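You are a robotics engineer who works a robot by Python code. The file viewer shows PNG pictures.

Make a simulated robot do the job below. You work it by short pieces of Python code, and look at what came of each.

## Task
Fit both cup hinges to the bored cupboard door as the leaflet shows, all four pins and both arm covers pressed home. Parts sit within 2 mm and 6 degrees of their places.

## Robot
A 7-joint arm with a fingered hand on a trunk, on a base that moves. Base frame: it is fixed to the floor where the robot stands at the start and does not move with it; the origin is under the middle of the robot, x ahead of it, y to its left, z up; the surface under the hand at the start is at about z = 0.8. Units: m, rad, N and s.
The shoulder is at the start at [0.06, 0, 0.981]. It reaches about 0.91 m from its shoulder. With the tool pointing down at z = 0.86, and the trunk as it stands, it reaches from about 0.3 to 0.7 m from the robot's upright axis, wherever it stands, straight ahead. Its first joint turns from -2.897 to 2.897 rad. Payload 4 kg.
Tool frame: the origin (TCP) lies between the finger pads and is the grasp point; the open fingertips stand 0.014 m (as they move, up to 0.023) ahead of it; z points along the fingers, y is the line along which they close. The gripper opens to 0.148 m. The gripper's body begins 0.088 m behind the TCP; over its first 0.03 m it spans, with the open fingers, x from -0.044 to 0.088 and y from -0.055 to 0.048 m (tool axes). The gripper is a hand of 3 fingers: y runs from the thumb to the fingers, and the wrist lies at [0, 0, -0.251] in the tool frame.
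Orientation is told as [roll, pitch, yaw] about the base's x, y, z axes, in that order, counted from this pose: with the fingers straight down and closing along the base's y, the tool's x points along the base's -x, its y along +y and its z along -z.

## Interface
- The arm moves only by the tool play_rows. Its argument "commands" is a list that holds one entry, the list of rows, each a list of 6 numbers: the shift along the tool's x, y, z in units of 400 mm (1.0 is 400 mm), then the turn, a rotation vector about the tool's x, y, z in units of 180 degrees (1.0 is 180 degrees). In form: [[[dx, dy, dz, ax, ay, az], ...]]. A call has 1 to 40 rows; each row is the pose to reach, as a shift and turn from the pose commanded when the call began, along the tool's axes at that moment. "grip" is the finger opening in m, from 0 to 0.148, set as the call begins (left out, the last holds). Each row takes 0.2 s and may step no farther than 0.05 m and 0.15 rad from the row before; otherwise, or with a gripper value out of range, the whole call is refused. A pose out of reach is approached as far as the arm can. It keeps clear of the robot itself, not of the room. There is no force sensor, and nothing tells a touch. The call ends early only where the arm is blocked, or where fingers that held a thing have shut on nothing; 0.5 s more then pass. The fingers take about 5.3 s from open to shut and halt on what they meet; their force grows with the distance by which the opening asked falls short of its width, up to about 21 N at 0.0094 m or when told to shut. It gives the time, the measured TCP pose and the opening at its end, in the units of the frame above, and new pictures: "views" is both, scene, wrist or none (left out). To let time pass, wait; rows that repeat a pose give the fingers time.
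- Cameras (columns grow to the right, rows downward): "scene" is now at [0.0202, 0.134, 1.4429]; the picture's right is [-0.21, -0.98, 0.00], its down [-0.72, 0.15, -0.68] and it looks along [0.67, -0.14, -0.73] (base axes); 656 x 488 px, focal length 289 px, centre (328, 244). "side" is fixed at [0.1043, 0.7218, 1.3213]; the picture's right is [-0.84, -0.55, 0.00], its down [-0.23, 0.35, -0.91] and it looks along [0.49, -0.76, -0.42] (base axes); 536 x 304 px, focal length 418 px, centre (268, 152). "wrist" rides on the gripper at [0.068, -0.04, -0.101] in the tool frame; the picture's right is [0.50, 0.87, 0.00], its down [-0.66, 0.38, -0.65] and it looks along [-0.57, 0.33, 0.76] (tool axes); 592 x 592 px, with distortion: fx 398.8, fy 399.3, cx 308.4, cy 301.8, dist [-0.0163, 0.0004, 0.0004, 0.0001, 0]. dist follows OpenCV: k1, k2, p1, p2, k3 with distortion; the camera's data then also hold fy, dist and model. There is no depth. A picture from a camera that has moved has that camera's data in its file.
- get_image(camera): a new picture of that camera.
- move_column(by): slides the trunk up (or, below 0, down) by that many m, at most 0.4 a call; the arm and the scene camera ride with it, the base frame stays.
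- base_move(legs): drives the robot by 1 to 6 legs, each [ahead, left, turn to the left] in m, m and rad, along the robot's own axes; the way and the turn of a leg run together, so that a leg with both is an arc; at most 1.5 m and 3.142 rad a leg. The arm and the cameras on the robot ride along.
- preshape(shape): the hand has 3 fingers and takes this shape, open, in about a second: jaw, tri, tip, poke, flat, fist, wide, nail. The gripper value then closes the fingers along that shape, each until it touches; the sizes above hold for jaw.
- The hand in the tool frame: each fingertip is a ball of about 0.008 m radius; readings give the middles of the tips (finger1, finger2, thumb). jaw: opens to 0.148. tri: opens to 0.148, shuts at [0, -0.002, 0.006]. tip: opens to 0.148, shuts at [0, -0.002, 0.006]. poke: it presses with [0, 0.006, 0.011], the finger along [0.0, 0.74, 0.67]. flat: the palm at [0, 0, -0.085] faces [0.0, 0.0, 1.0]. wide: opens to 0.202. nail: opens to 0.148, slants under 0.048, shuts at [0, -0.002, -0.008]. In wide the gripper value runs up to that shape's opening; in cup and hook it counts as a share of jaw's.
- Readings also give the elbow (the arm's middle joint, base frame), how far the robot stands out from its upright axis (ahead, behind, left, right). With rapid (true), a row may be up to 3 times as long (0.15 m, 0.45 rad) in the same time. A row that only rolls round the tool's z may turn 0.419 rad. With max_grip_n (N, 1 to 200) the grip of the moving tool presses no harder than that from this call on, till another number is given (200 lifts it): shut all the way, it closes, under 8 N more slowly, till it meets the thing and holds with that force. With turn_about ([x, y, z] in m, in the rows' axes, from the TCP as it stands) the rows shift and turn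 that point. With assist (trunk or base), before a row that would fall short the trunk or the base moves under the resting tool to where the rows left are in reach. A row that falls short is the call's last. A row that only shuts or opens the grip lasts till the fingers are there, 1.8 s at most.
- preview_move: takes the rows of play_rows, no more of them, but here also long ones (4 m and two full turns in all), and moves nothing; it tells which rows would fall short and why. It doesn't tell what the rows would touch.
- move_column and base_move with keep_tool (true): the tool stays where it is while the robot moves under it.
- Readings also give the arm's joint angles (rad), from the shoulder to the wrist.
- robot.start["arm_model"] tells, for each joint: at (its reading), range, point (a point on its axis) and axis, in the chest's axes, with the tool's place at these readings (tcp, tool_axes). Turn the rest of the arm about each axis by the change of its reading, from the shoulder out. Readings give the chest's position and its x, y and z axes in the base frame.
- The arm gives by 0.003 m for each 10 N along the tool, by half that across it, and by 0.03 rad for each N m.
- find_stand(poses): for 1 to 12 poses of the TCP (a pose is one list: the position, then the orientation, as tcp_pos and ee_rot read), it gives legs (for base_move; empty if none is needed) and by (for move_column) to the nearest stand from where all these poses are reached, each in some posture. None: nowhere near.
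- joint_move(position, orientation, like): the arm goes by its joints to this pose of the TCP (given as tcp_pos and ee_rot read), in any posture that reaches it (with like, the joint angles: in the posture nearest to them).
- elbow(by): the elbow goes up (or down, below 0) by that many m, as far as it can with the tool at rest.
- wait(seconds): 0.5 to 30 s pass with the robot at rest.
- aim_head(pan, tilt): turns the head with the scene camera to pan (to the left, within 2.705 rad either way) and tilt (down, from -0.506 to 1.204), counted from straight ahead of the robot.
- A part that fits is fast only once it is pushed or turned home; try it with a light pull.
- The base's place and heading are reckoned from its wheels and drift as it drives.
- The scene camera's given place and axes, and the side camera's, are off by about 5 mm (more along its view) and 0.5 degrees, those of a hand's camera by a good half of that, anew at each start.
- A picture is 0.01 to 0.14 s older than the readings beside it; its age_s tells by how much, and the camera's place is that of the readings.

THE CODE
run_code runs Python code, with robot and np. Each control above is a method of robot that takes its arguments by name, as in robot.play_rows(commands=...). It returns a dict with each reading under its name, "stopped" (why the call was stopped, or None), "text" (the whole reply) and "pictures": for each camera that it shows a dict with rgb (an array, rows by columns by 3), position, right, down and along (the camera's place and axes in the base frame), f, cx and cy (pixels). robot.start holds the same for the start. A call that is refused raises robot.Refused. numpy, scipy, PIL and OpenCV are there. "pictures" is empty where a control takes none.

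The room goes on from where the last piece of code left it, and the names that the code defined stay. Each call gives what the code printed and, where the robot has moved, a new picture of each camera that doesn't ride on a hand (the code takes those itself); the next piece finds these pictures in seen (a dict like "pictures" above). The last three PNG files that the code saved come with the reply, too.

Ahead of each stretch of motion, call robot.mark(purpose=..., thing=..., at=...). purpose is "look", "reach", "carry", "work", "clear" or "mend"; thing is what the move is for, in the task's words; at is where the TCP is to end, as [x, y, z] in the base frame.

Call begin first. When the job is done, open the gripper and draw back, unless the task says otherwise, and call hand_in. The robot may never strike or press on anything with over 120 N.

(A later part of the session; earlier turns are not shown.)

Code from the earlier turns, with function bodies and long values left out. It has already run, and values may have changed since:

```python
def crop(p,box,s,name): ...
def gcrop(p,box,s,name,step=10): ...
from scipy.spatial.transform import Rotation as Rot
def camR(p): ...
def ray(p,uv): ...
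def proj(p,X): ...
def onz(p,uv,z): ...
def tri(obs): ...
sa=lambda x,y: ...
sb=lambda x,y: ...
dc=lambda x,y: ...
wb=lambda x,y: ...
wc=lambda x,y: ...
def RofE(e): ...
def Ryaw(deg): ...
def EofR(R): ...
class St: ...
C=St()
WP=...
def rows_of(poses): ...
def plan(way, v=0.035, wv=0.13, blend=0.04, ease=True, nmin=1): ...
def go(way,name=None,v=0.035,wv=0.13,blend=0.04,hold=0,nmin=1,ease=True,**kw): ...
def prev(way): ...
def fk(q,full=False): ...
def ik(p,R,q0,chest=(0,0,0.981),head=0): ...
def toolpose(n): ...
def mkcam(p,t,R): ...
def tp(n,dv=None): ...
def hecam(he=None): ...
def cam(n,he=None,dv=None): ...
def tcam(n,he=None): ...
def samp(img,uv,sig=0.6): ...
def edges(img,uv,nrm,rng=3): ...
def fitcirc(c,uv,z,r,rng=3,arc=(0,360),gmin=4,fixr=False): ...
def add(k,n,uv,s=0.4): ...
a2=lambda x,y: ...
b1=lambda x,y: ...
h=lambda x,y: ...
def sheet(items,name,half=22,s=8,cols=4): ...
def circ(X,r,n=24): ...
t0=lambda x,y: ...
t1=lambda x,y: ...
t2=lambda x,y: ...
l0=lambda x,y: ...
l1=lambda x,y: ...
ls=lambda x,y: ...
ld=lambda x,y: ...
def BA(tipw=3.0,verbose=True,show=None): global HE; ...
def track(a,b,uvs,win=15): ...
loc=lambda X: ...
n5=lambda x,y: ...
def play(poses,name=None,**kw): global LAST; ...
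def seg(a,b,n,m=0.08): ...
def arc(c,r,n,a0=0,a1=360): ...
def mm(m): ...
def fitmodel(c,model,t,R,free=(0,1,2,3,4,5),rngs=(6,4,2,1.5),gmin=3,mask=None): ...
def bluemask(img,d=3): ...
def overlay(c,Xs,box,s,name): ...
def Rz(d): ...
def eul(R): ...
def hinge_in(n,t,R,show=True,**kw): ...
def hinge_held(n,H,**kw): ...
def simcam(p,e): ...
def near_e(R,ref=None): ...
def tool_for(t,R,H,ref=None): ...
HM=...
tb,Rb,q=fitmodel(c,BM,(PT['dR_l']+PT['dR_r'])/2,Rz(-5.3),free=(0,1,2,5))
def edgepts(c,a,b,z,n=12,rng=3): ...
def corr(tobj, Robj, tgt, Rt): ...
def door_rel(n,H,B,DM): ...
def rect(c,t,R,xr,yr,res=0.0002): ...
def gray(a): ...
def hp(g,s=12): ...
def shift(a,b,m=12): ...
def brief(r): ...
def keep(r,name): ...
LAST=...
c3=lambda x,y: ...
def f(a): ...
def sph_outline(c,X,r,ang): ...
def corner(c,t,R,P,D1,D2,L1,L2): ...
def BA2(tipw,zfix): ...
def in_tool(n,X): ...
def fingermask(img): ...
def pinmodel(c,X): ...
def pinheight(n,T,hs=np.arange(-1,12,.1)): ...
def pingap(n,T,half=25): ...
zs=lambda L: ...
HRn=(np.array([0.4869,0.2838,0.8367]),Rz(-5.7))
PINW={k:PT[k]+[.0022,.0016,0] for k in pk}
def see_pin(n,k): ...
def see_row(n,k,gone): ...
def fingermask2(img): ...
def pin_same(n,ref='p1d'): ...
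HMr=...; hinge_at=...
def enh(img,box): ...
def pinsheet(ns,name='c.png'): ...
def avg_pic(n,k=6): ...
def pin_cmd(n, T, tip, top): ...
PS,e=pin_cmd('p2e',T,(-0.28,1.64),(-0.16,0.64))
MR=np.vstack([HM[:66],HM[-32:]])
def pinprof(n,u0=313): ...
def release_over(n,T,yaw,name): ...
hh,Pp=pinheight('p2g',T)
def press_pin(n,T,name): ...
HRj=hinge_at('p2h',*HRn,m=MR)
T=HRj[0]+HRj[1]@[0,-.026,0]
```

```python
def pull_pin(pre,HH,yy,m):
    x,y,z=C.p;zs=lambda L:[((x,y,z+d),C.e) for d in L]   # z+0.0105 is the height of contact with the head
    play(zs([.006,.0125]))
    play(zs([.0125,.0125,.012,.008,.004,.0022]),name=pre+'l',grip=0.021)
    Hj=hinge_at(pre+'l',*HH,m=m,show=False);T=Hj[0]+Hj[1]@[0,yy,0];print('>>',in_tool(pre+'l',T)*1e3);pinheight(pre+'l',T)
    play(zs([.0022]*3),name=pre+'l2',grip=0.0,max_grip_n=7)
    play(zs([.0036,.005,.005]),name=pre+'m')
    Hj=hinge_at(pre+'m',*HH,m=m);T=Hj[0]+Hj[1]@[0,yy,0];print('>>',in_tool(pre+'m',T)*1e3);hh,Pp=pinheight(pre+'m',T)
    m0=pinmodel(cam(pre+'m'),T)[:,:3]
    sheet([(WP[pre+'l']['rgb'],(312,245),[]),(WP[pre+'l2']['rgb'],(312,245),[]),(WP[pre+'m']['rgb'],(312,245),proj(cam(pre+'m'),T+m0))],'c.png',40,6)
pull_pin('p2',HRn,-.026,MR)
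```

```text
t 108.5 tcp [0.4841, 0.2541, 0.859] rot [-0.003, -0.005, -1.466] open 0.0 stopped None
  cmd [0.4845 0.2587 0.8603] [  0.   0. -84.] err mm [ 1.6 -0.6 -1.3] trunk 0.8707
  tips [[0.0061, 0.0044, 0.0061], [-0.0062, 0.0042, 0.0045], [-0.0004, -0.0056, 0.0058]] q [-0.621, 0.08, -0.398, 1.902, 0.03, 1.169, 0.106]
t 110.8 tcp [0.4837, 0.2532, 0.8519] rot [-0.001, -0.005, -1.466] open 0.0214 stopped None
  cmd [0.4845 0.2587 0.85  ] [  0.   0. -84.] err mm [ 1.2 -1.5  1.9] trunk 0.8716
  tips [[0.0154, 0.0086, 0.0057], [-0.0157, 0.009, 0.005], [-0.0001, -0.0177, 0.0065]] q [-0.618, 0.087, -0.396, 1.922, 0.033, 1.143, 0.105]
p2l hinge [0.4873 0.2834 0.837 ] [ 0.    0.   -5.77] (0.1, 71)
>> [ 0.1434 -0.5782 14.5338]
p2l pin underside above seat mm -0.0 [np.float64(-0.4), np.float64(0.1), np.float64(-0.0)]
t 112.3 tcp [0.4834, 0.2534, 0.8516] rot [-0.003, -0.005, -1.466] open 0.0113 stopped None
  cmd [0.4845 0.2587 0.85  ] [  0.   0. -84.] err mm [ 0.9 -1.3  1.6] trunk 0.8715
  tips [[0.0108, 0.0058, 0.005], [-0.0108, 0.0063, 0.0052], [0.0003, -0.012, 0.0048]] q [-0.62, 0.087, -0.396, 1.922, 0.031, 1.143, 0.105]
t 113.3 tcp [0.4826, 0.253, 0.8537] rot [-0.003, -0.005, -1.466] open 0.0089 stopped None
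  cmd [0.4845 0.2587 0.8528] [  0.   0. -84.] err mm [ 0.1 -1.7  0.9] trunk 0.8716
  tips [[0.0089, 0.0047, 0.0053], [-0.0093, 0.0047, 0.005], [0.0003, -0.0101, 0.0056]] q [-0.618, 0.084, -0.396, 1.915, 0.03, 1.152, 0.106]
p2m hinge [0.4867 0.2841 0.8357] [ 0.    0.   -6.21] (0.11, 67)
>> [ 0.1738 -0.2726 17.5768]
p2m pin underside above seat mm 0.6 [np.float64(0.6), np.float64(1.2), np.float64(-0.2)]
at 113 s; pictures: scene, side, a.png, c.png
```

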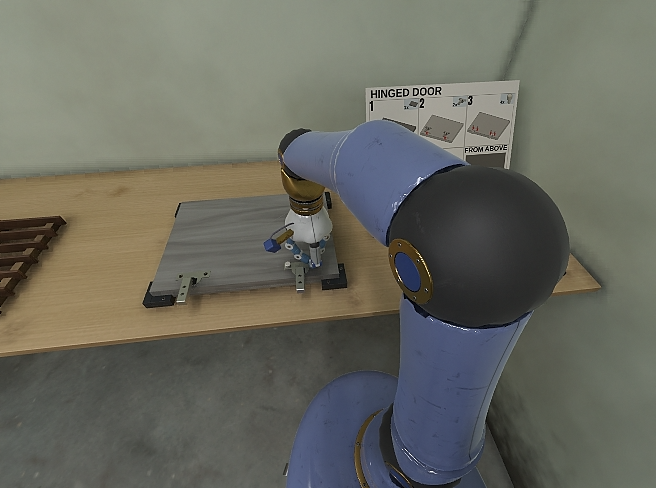

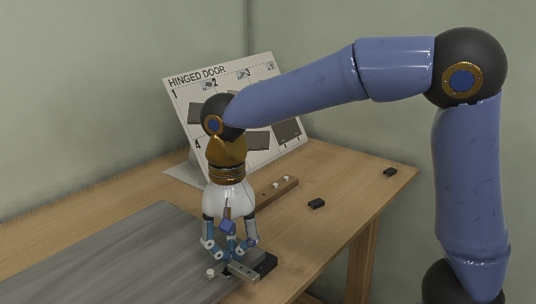

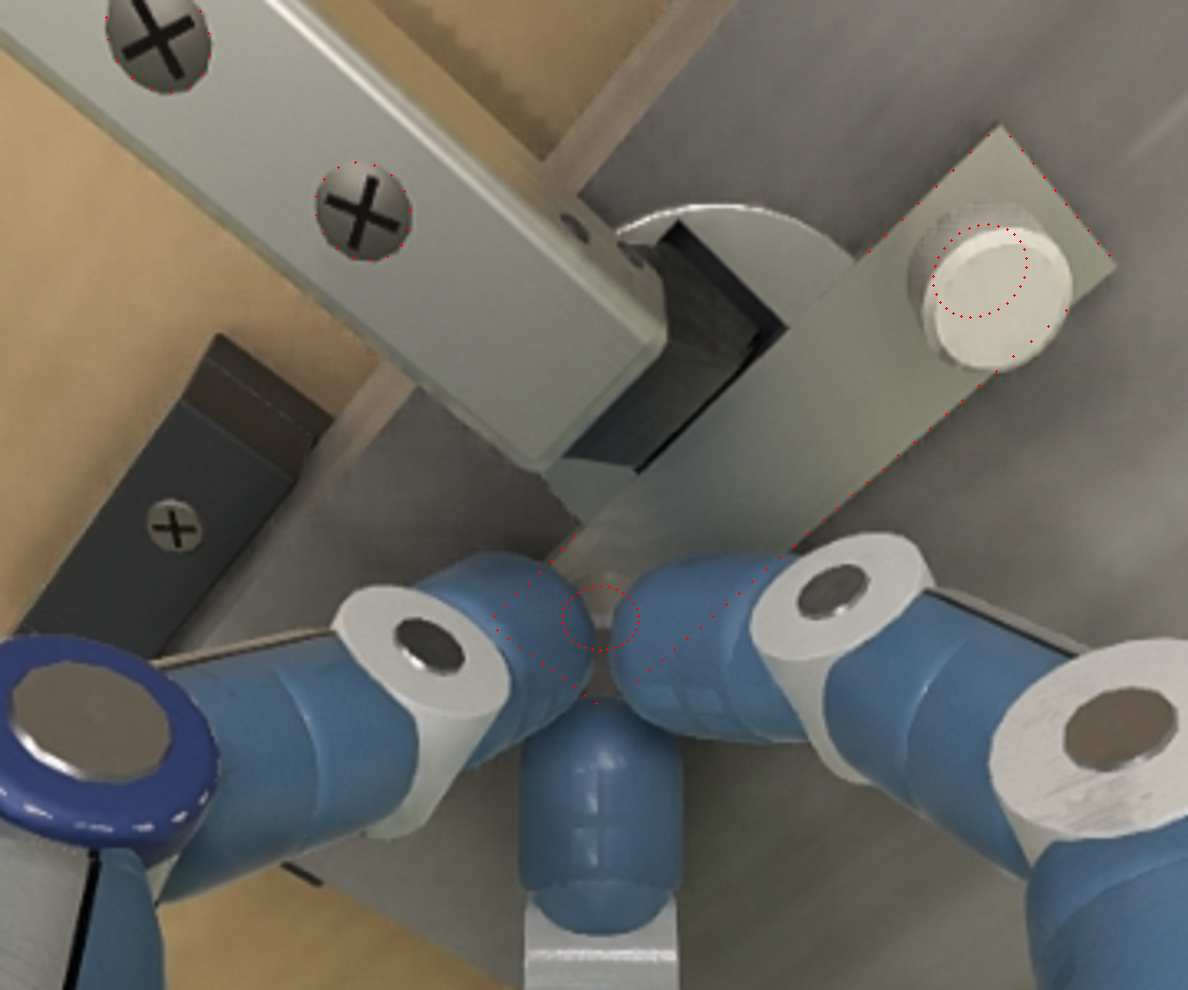

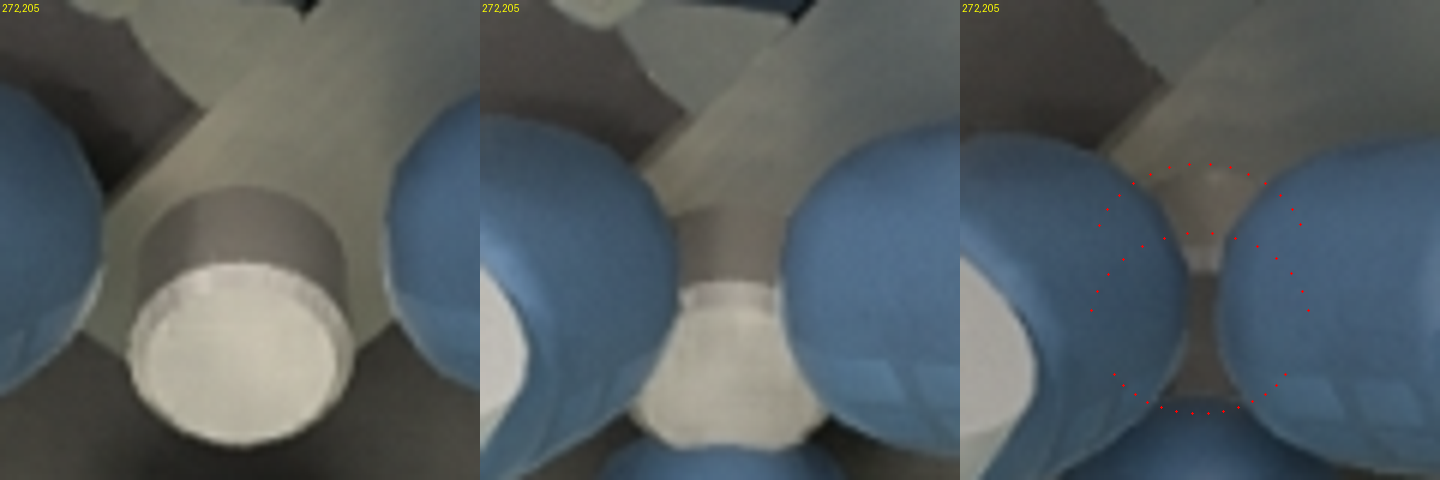

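```python
robot.mark(purpose='clear',thing='second pin',at=(C.p+[0,0,.03]).tolist())
play([(C.p,C.e)]*2+plan([(C.p+[0,0,.03],-84)],v=0.015),name='p2n',grip=0.028)
for n in ('p2g','p2h','p2l','p2l2','p2m','p2n'):
    Hj=hinge_at(n,*HRn,m=MR,show=False);Hj=hinge_at(n,*Hj,m=MR,free=range(6),rngs=(2,1.5),show=(n=='p2n'))
    c=cam(n);a=proj(c,HRn[0]+Rb@[-.032,.03,-.002]);b=proj(c,HRn[0]+Rb@[-.032,.012,-.002])
    E=edgepts(c,a,b,Hj[0][2]-.002,12,3);print('   hinge to door edge',np.median((Hj[0]-E)@Rb[:,0])*1e3)
for yy in (.026,-.026): pinheight('p2n',Hj[0]+Hj[1]@[0,yy,0])
```

```text
t 116.2 tcp [0.4831, 0.2545, 0.8846] rot [-0.003, -0.005, -1.466] open 0.0287 stopped None
  cmd [0.4845 0.2587 0.8828] [  0.   0. -84.] err mm [ 0.6 -0.2  1.8] trunk 0.8716
  tips [[0.0187, 0.0105, 0.0057], [-0.019, 0.0109, 0.0059], [-0.0003, -0.0221, 0.0062]] q [-0.618, 0.061, -0.391, 1.847, 0.019, 1.243, 0.117]
p2g hinge [0.4871 0.2841 0.8365] [ 0.    0.   -5.71] (0.1, 84)
p2g hinge [0.4871 0.2841 0.8366] [-0.08  0.11 -5.74] (0.1, 84)
   hinge to door edge 32.06460815934287
p2h hinge [0.4872 0.2835 0.837 ] [ 0.    0.   -5.71] (0.1, 71)
p2h hinge [0.4871 0.2835 0.8371] [-0.24  0.18 -5.74] (0.1, 71)
   hinge to door edge 32.06634865657148
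p2l hinge [0.4873 0.2834 0.837 ] [ 0.    0.   -5.77] (0.1, 71)
p2l hinge [0.4873 0.2834 0.837 ] [-0.11 -0.04 -5.73] (0.1, 71)
   hinge to door edge 32.095554904990166
p2l2 hinge [0.4874 0.284  0.8369] [ 0.    0.   -6.19] (0.11, 67)
p2l2 hinge [0.4874 0.284  0.8369] [-0.09  0.05 -6.19] (0.11, 67)
   hinge to door edge 31.68612338145216
p2m hinge [0.4867 0.2841 0.8357] [ 0.    0.   -6.21] (0.11, 67)
p2m hinge [0.4867 0.2841 0.8358] [-0.27  0.08 -6.19] (0.1, 67)
   hinge to door edge 31.72528389264804
p2n hinge [0.4865 0.285  0.8368] [ 0.    0.   -6.21] (0.09, 93)
p2n hinge [0.4866 0.285  0.8366] [ 0.06 -0.13 -6.18] (0.09, 93)
   hinge to door edge 31.742982808599912
p2n pin underside above seat mm -0.1 [np.float64(-0.6), np.float64(-0.1), np.float64(0.2)]
p2n pin underside above seat mm 1.3 [np.float64(0.5), np.float64(1.3), np.float64(1.3)]
at 116 s; pictures: scene, side, a.png
```

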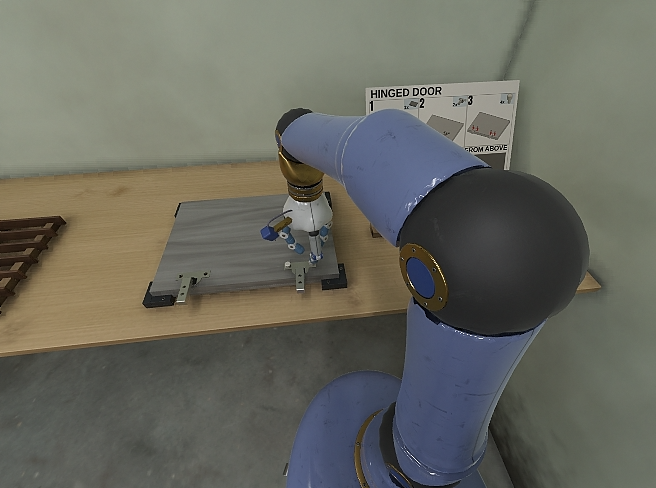

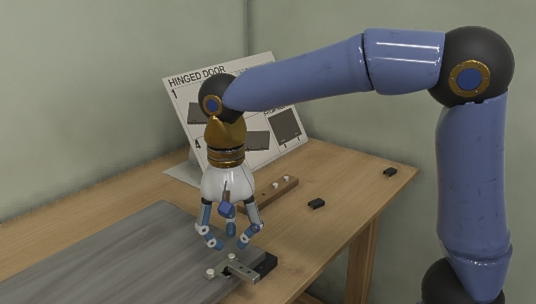

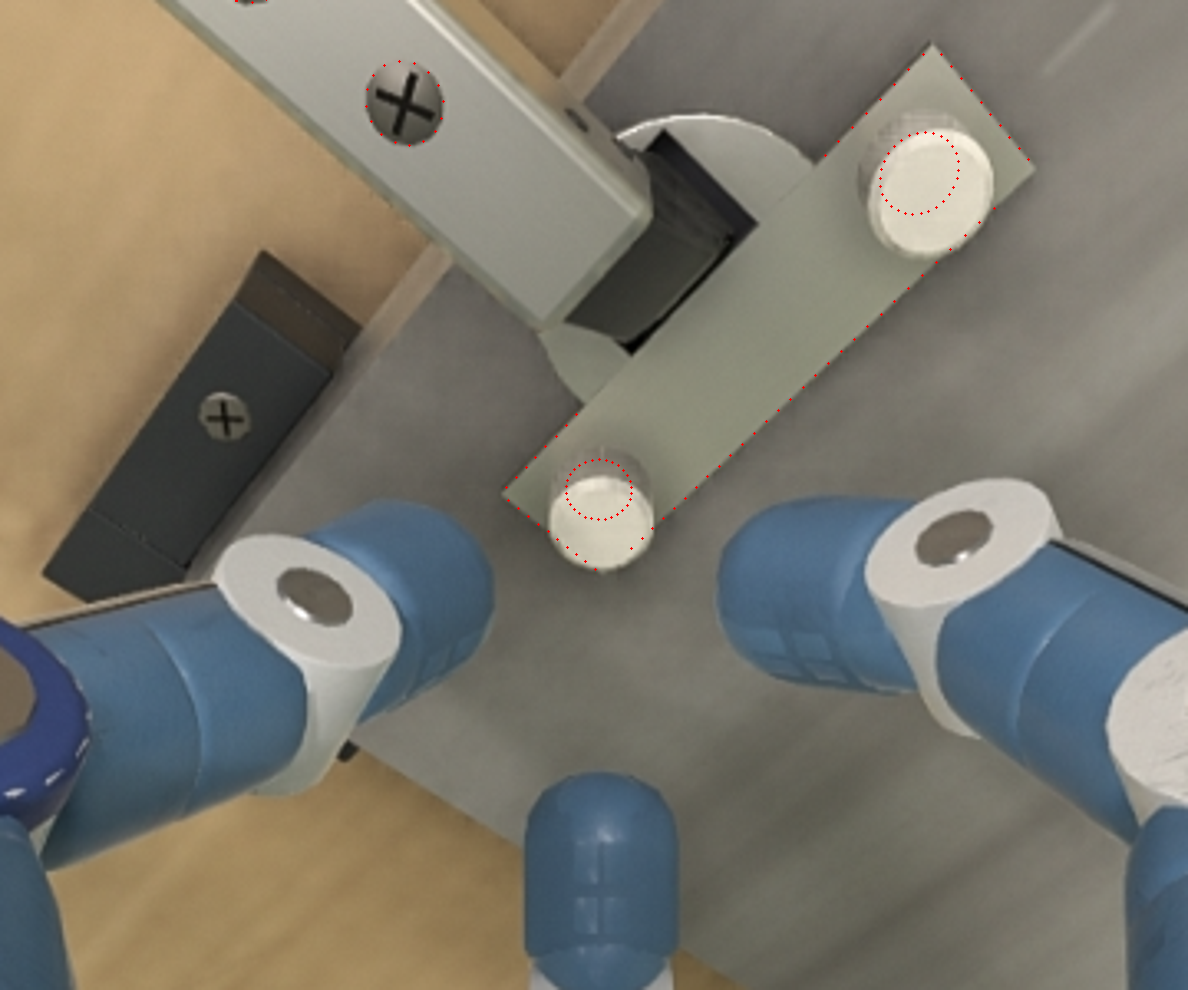

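```python
for n in ('p2l','p2l2','p2m','p2n'):
    c=cam(n);Hj=hinge_at(n,*HRn,m=MR,show=False);zt=Hj[0][2]
    o1=fitcirc(c,proj(c,Hj[0]+Hj[1]@[0,.026,.008]),zt+.008,.0064,rng=2)
    js=fitcirc(c,proj(c,onz(cam('p2n'),(130+225/3.3,60+416/3.3),.8368-.0125)+Hj[0]-[0.4865,0.285,0.8368]),zt-.0125,.0032,rng=3)
    T2=o1[1]+Rb@[0,-.052,-.008]
    print(n,'pin1-screw',Rb.T@(o1[1]-js[1])*1e3,'hinge-screw',Rb.T@(Hj[0]-js[1])*1e3,round(js[2]*1e3,2))
    pinheight(n,T2)
    if n in ('p2l','p2n'):
        o2=fitcirc(c,proj(c,T2+[0,0,.008]),zt+.008,.0064,rng=2);print('   pin1-pin2',Rb.T@(o1[1]-o2[1])*1e3,o1[2],o2[2])
    pinprof(n,312)
```

```text
p2l hinge [0.4873 0.2834 0.837 ] [ 0.    0.   -5.77] (0.1, 71)
p2l pin1-screw [40.9272 81.4677 20.5   ] hinge-screw [41.1785 55.0871 12.5   ] 3.31
p2l pin underside above seat mm 0.4 [np.float64(0.2), np.float64(0.5), np.float64(0.4)]
   pin1-pin2 [-0.0637 51.9527  0.    ] 0.00646621883065274 0.006460526911897655
p2l [(236.0, -16), (248.9, 62), (253.2, 3), (279.0, -87)]
p2l2 hinge [0.4874 0.284  0.8369] [ 0.    0.   -6.19] (0.11, 67)
p2l2 pin1-screw [41.0027 81.3271 20.5   ] hinge-screw [40.8873 55.4302 12.5   ] 3.32
p2l2 pin underside above seat mm 0.1 [np.float64(-0.1), np.float64(0.4), np.float64(-0.2)]
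p2l2 [(239.1, -5), (251.9, 40), (256.2, 9), (279.0, -55)]
p2m hinge [0.4867 0.2841 0.8357] [ 0.    0.   -6.21] (0.11, 67)
p2m pin1-screw [41.0569 81.538  20.5   ] hinge-screw [40.9177 55.6448 12.5   ] 3.35
p2m pin underside above seat mm 0.3 [np.float64(-0.5), np.float64(0.5), np.float64(-0.5)]
p2m [(224.9, -3), (233.6, 4), (246.1, 8), (250.2, -20), (271.1, -13)]
p2n hinge [0.4865 0.285  0.8368] [ 0.    0.   -6.21] (0.09, 93)
p2n pin1-screw [40.9384 81.8095 20.5   ] hinge-screw [40.7986 55.9524 12.5   ] 3.37
p2n pin underside above seat mm 0.4 [np.float64(-0.0), np.float64(0.4), np.float64(0.4)]
   pin1-pin2 [ 0.0604 51.8674  0.    ] 0.006482987710366457 0.006421880788420892
p2n [(232.2, -58)]
at 116 s; pictures: none, as the robot has not moved
```

```python
HRn=(np.array([0.4868,0.2843,0.8367]),Rz(-6.2))
def fetch_pin(k,pre,yaw,gone):
    X=PINW[k]+[-.001,.0008,0]
    robot.mark(purpose='reach',thing={'pin3':'third pin','pin4':'fourth pin'}[k],at=[X[0],X[1],0.832])
    go([((X[0]-.003,X[1]+.012,0.888),yaw),((X[0],X[1],0.853),yaw)],name=pre+'a',v=0.04,grip=0.028,blend=0.025,hold=1)
    avg_pic(pre+'a',4)
    X=see_row(pre+'a',k,gone);d=X-tp(pre+'a')[0]
    if np.linalg.norm(d[:2])>0.004 or abs(d[2]+.028)>.003: print('unexpected');return None
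    G=C.p+d+[0,0,.0057]
    go([(G+[0,0,.013],yaw),(G,yaw)],name=pre+'b',v=0.008,blend=0.005,hold=1)
    return see_row(pre+'b',k,gone)
X=fetch_pin('pin3','p3',-108,['pin1','pin2'])
```

```text
t 118.8 tcp [0.5723, -0.0362, 0.8536] rot [0.002, 0.001, -1.883] open 0.0287 stopped None
  cmd [ 0.5733 -0.0321  0.853 ] [   0.    0. -108.] err mm [ 1.  -0.1  0.6] trunk 0.872
  tips [[0.0187, 0.0105, 0.0057], [-0.019, 0.0109, 0.0059], [-0.0003, -0.0221, 0.0062]] q [-0.037, 0.501, -0.667, 1.436, 0.314, 1.309, -0.342]
p3a pin3 [ 0.5735 -0.0322  0.8262] (0.08, 42) [ 0.5735 -0.0322  0.8262] 6.47 tool [-0.2504 -0.1551 27.1048]
p3a row [ 0.5734 -0.0323  0.8261] [ 0.    0.   -0.12] (0.19, 88) pin in tool [-0.3078 -0.1209 27.2134]
t 120.2 tcp [0.5726, -0.0372, 0.8336] rot [0.004, 0.0, -1.883] open 0.0287 stopped None
  cmd [ 0.5731 -0.0323  0.8315] [   0.    0. -108.] err mm [ 1.5 -0.9  2.1] trunk 0.872
  tips [[0.0187, 0.0105, 0.0057], [-0.019, 0.0109, 0.0059], [-0.0003, -0.0221, 0.0062]] q [-0.033, 0.515, -0.658, 1.48, 0.325, 1.251, -0.351]
p3b pin3 [ 0.5741 -0.0329  0.8262] (0.09, 42) [ 0.5741 -0.0329  0.8262] 6.52 tool [-0.396  -0.3735  7.0763]
p3b row [ 0.574  -0.0327  0.8266] [ 0.    0.   -0.12] (0.13, 89) pin in tool [-0.1177 -0.5379  6.6294]
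at 120 s; pictures: scene, side, a.png
```

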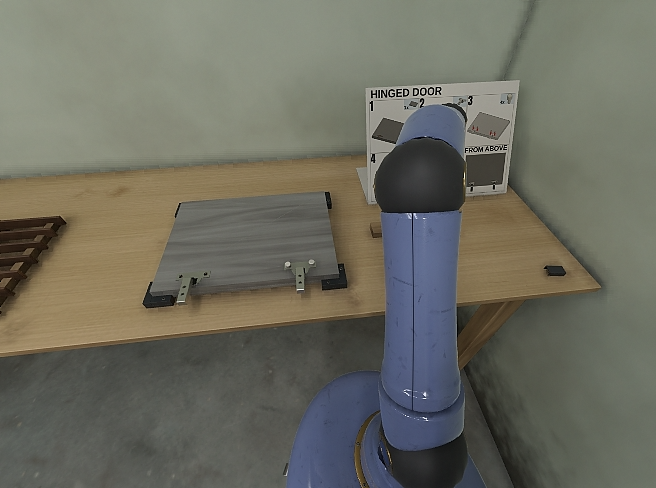

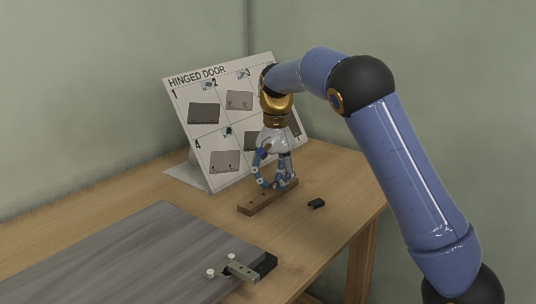

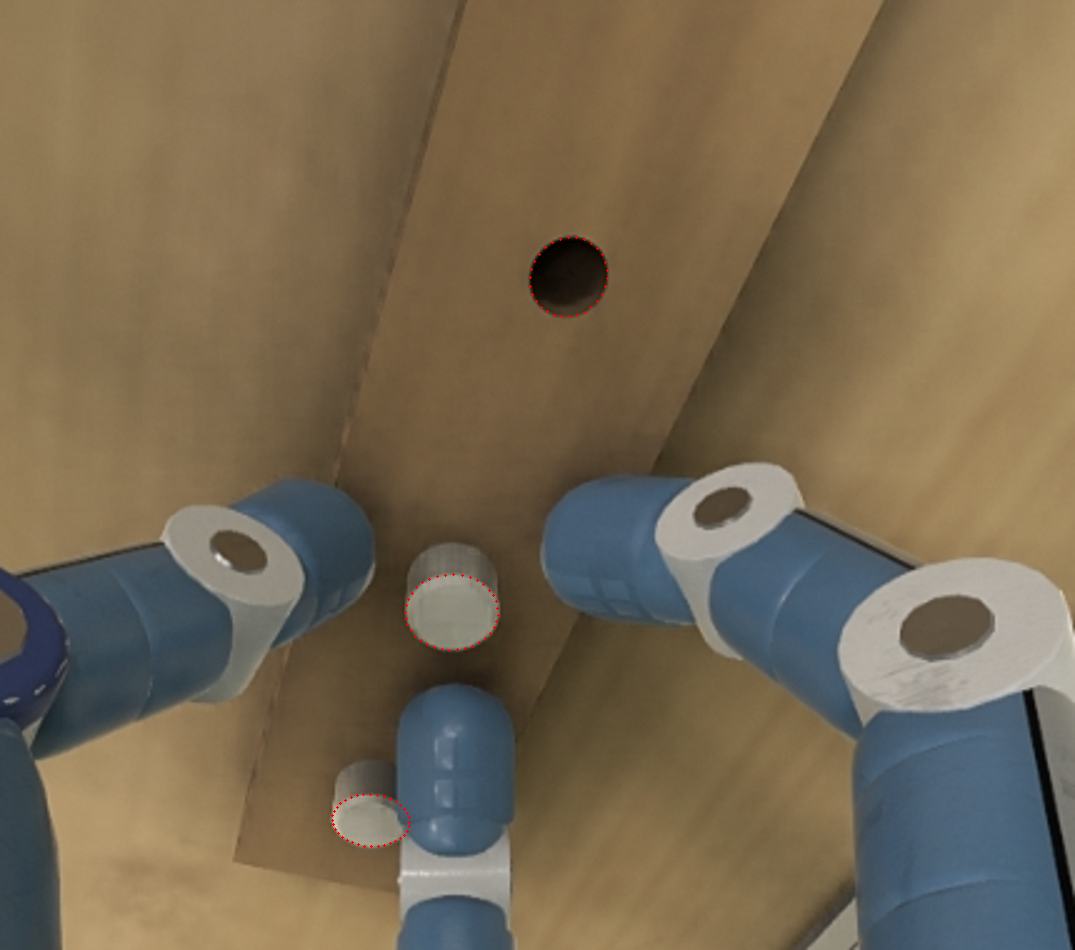

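```python
HLn=(np.array([0.5074,0.5131,0.837]),Rz(-5.45))
def carry_pin(pre,T,yaw,what):
    play([(C.p,C.e)]*5,name=pre+'c',grip=0.0,max_grip_n=6);pinprof(pre+'c')
    if not 0.0085<LAST['opening']<0.013: print('unexpected opening');return False
    robot.mark(purpose='carry',thing=what,at=[T[0],T[1],0.856])
    ps=[(C.p+[0,0,d],C.e) for d in (.002,.006,.012,.019)]
    sv=C.p.copy();C.p=ps[-1][0];ps+=plan([(sv+[0,0,.058],yaw),((T[0],T[1],0.889),yaw),((T[0],T[1]+.0004,0.874),yaw)],v=0.04,blend=0.03);C.p=sv
    play(ps+[ps[-1]],name=pre+'e');avg_pic(pre+'e',5);pinprof(pre+'e');return True
if carry_pin('p3',HLn[0]+HLn[1]@[0,.026,0],-108,'third pin to the left hinge'):
    HLj=hinge_at('p3e',*HLn);T=HLj[0]+HLj[1]@[0,.026,0];print(in_tool('p3e',T)*1e3)
    sheet([(WP[n]['rgb'],(312,245),[]) for n in ('p1e','p3e')],'b.png',45,7);pinsheet(['p1e','p3c','p3e'])
```

```text
t 122.3 tcp [0.5725, -0.0371, 0.8335] rot [0.002, 0.0, -1.883] open 0.0112 stopped None
  cmd [ 0.5731 -0.0323  0.8315] [   0.    0. -108.] err mm [ 1.4 -0.8  2. ] trunk 0.872
  tips [[0.0113, 0.0059, 0.0063], [-0.0093, 0.0061, 0.0048], [-0.0001, -0.012, 0.0045]] q [-0.033, 0.515, -0.658, 1.48, 0.323, 1.251, -0.351]
p3c [(232.2, -4), (238.0, 28), (250.5, 16), (254.9, -14), (277.1, -25)]
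t 127.4 tcp [0.5086, 0.5355, 0.8751] rot [-0.002, -0.003, -1.88] open 0.0109 stopped None
  cmd [0.5099 0.5394 0.874 ] [   0.    0. -108.] err mm [0.7 0.1 1.1] trunk 0.8721
  tips [[0.01, 0.0062, 0.0046], [-0.0101, 0.0061, 0.0057], [-0.0001, -0.012, 0.0045]] q [-0.991, 0.583, -0.389, 1.168, 0.213, 1.431, 0.942]
p3e [(226.9, 56), (238.2, -3), (244.9, -4), (246.8, -4), (250.7, 7), (255.0, -26), (276.9, -25)]
p3e hinge [0.5088 0.5133 0.8372] [ 0.    0.   -5.27] (0.1, 75)
[ 0.3833  1.1836 36.7962]
at 127 s; pictures: scene, side, a.png, b.png, c.png
```

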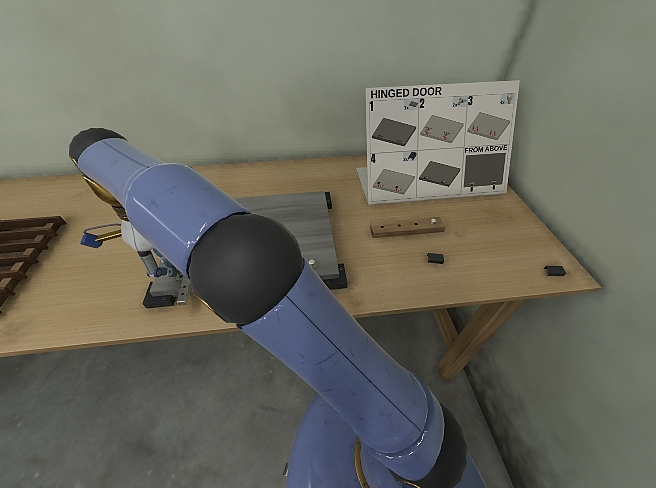

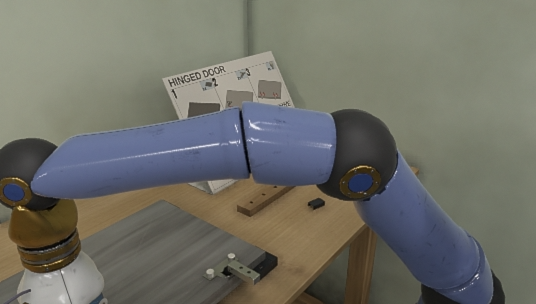

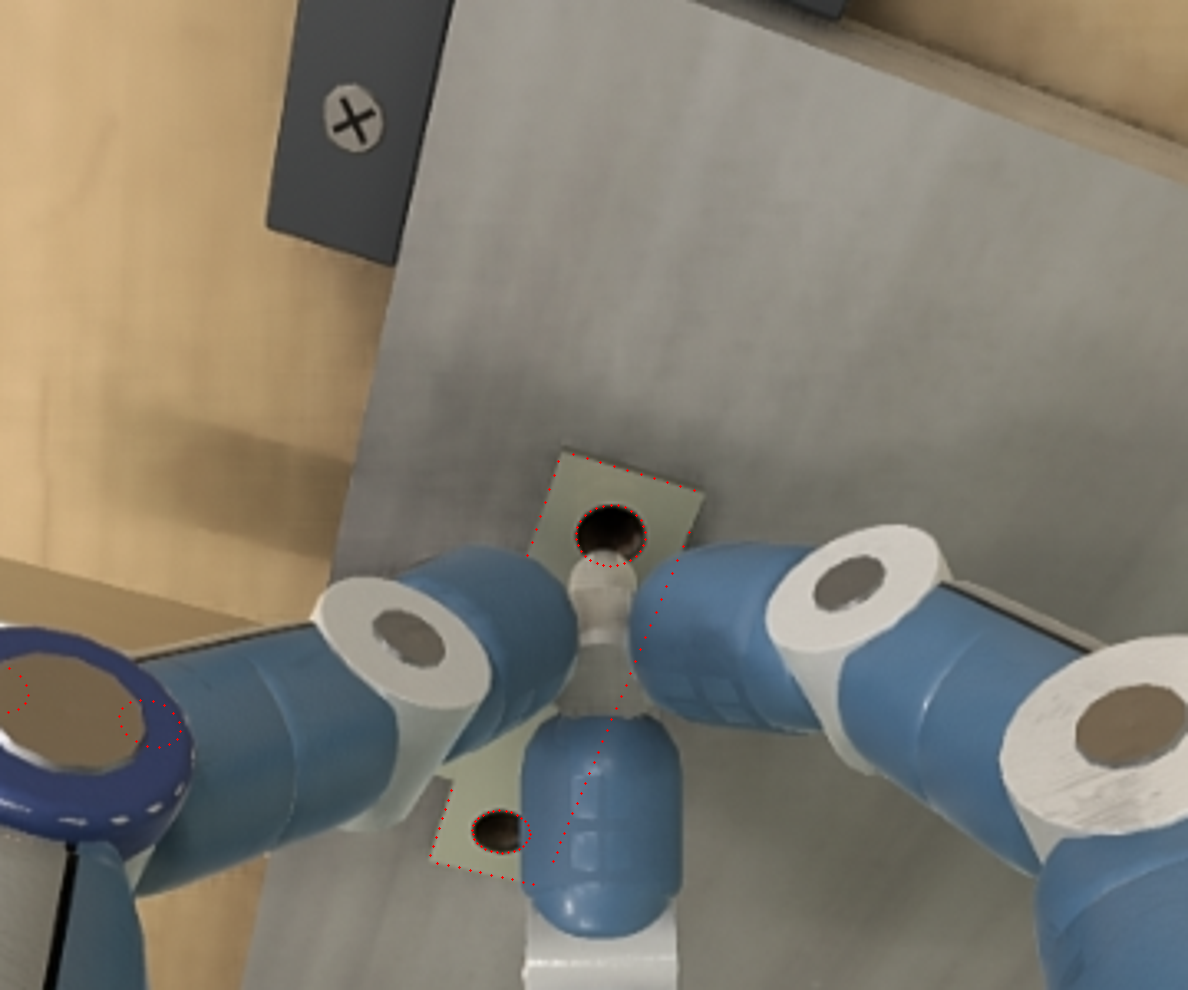

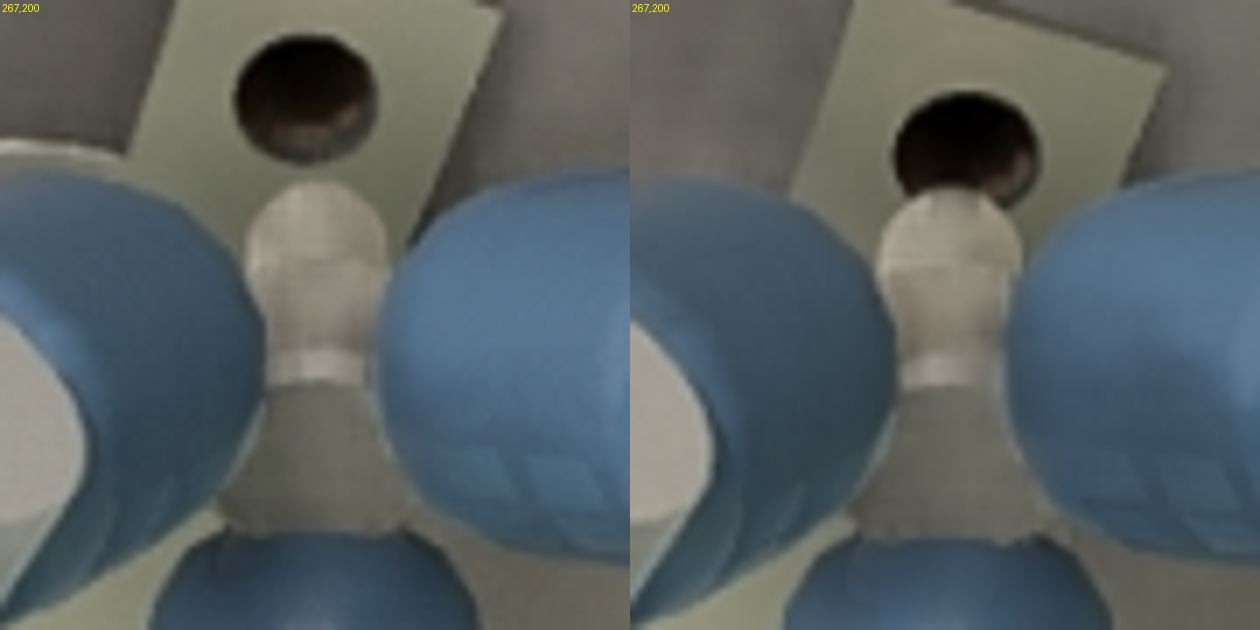

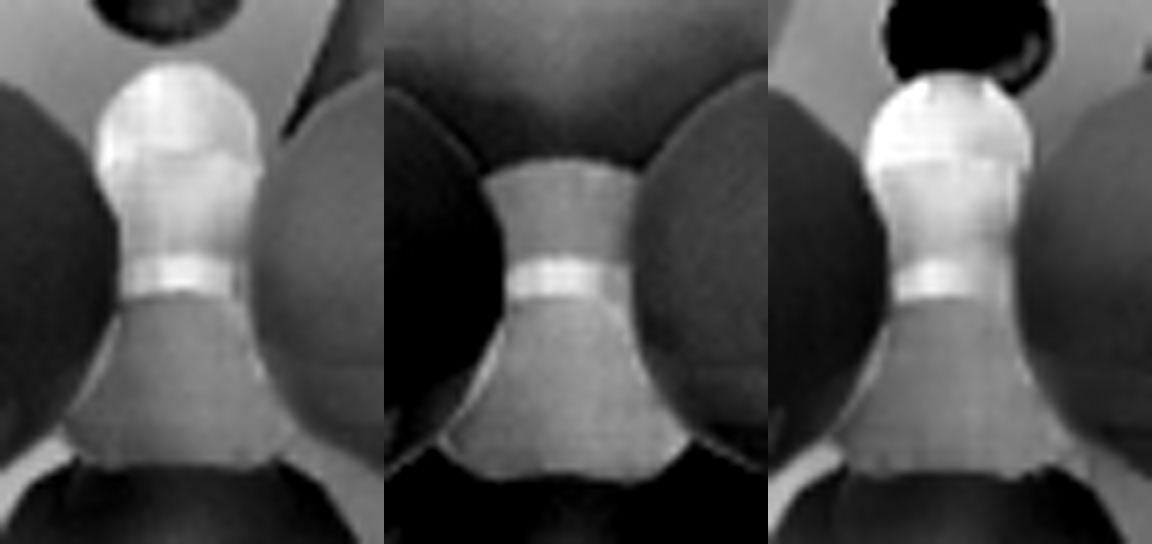

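```python
PS,e=pin_cmd('p3e',T-[.00015,0,0],(-0.15,0.05),(-0.15,0.05));print(PS,np.degrees(e))
robot.mark(purpose='work',thing='third pin into the left hinge',at=PS.tolist())
go([(PS+[0,0,.017],e),(PS+[0,0,.004],e)],name='p3f',v=0.0025,ease=False,blend=0.002,hold=1)
HLj=hinge_at('p3f',*HLj,m=HMr);T=HLj[0]+HLj[1]@[0,.026,0];print(in_tool('p3f',T)*1e3);pinprof('p3f')
sheet([(WP[n]['rgb'],(312,245),[]) for n in ('p3e','p3f')],'c.png',45,7)
```

```text
[0.5109 0.5395 0.8517] [   0.    0. -108.]
t 129.3 tcp [0.5104, 0.5344, 0.8582] rot [-0.002, -0.001, -1.88] open 0.0109 stopped None
  cmd [0.5109 0.5395 0.8557] [   0.    0. -108.] err mm [ 1.5 -1.1  2.5] trunk 0.8721
  tips [[0.0111, 0.0058, 0.0051], [-0.0098, 0.0066, 0.0049], [-0.0001, -0.012, 0.0045]] q [-0.991, 0.592, -0.384, 1.203, 0.215, 1.388, 0.939]
p3f hinge [0.5087 0.5129 0.8363] [ 0.    0.   -5.02] (0.1, 48)
[-0.3142 -0.1752 21.8715]
p3f [(232.6, -10), (237.2, 21), (243.4, -4), (249.6, 22), (253.9, -29), (276.0, -30)]
at 129 s; pictures: scene, side, a.png, c.png
```

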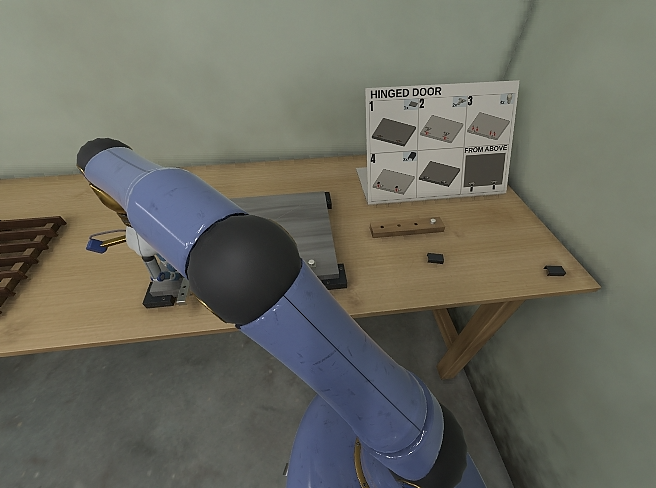

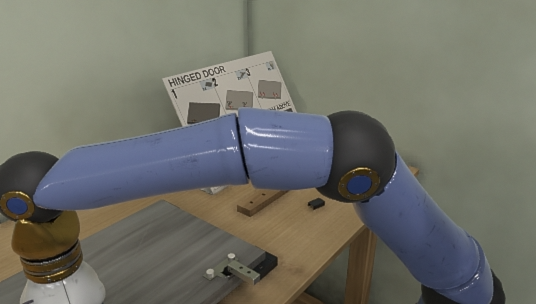

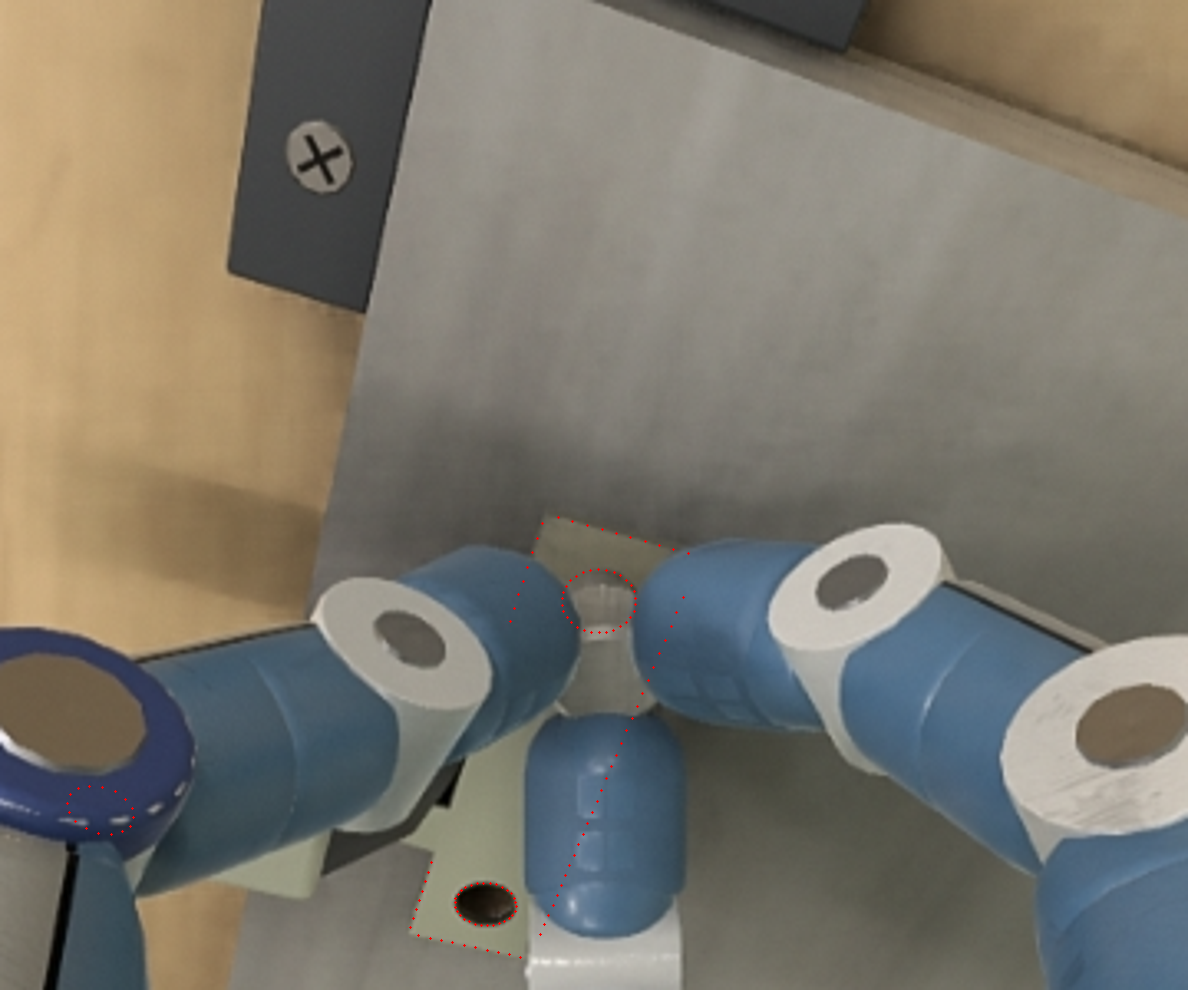

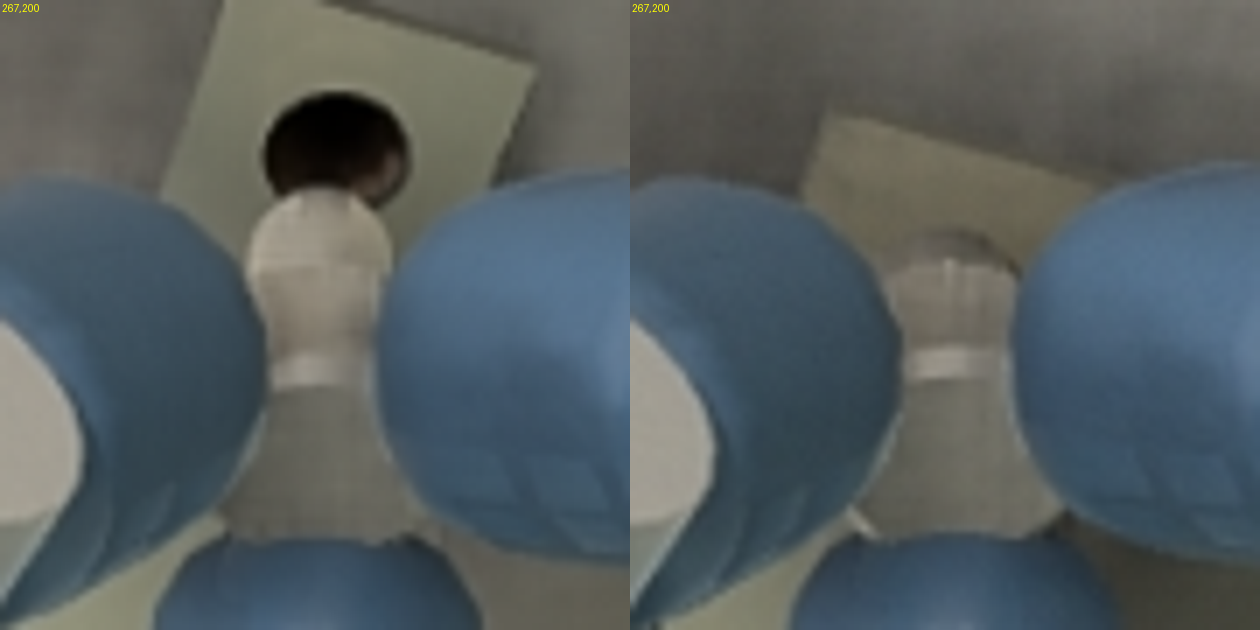

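```python
release_over('p3f',T,-108,'p3g')
HLj=hinge_at('p3g',*HLj,m=HMr);T=HLj[0]+HLj[1]@[0,.026,0];d=in_tool('p3g',T);print(d*1e3);hh,Pp=pinheight('p3g',T)
c=cam('p3g');o=fitcirc(c,proj(c,T+[0,0,hh/1e3+.008]),T[2]+hh/1e3+.008,.0064,rng=2);print((o[1]-T)*1e3,o[2:])
HLn=HLj
if 4.5<hh<8.5 and np.linalg.norm((o[1]-T)[:2])<.001:
    press_pin('p3g',T,'p3h')
    HLj=hinge_at('p3h',*HLn,m=HMr);T=HLj[0]+HLj[1]@[0,.026,0];print(in_tool('p3h',T)*1e3);pingap('p3h',T)
    sheet([(WP['p3g']['rgb'],(312,235),proj(cam('p3g'),Pp)),(WP['p3h']['rgb'],(312,235),[])],'c.png',45,7)
else: sheet([(WP['p3g']['rgb'],(312,235),proj(cam('p3g'),Pp))],'c.png',45,7)
```

```text
t 130.9 tcp [0.5091, 0.5349, 0.8713] rot [-0.002, -0.001, -1.88] open 0.0183 stopped None
  cmd [0.5106 0.5393 0.8707] [   0.    0. -108.] err mm [ 0.5 -0.4  0.6] trunk 0.8721
  tips [[0.0153, 0.0082, 0.0054], [-0.0147, 0.009, 0.0059], [0.0003, -0.0166, 0.0063]] q [-0.988, 0.585, -0.384, 1.171, 0.211, 1.424, 0.942]
p3g hinge [0.5084 0.5131 0.8373] [ 0.    0.   -5.25] (0.09, 58)
[-0.1878  0.4687 33.7371]
p3g pin underside above seat mm 6.1 [np.float64(6.0), np.float64(6.2), np.float64(6.9)]
[ 0.3075  0.5126 14.1   ] (np.float64(0.0063652442923932), np.float64(0.07683016725545856))
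t 134.4 tcp [0.5091, 0.5345, 0.859] rot [0.002, 0.009, -1.881] open 0.0004 stopped None
  cmd [0.511  0.5389 0.8486] [   0.    0. -108.] err mm [ 0.1 -0.4 10.4] trunk 0.8724
  tips [[0.0061, 0.0052, 0.007], [-0.0061, 0.0053, 0.0066], [0.0002, -0.0056, 0.0054]] q [-0.988, 0.586, -0.379, 1.21, 0.215, 1.379, 0.937]
p3h hinge [0.5084 0.5131 0.8366] [ 0.    0.   -5.19] (0.1, 48)
[-0.0674  0.243  22.4398]
p3h gap under head mm 0.3
at 134 s; pictures: scene, side, a.png, c.png
```

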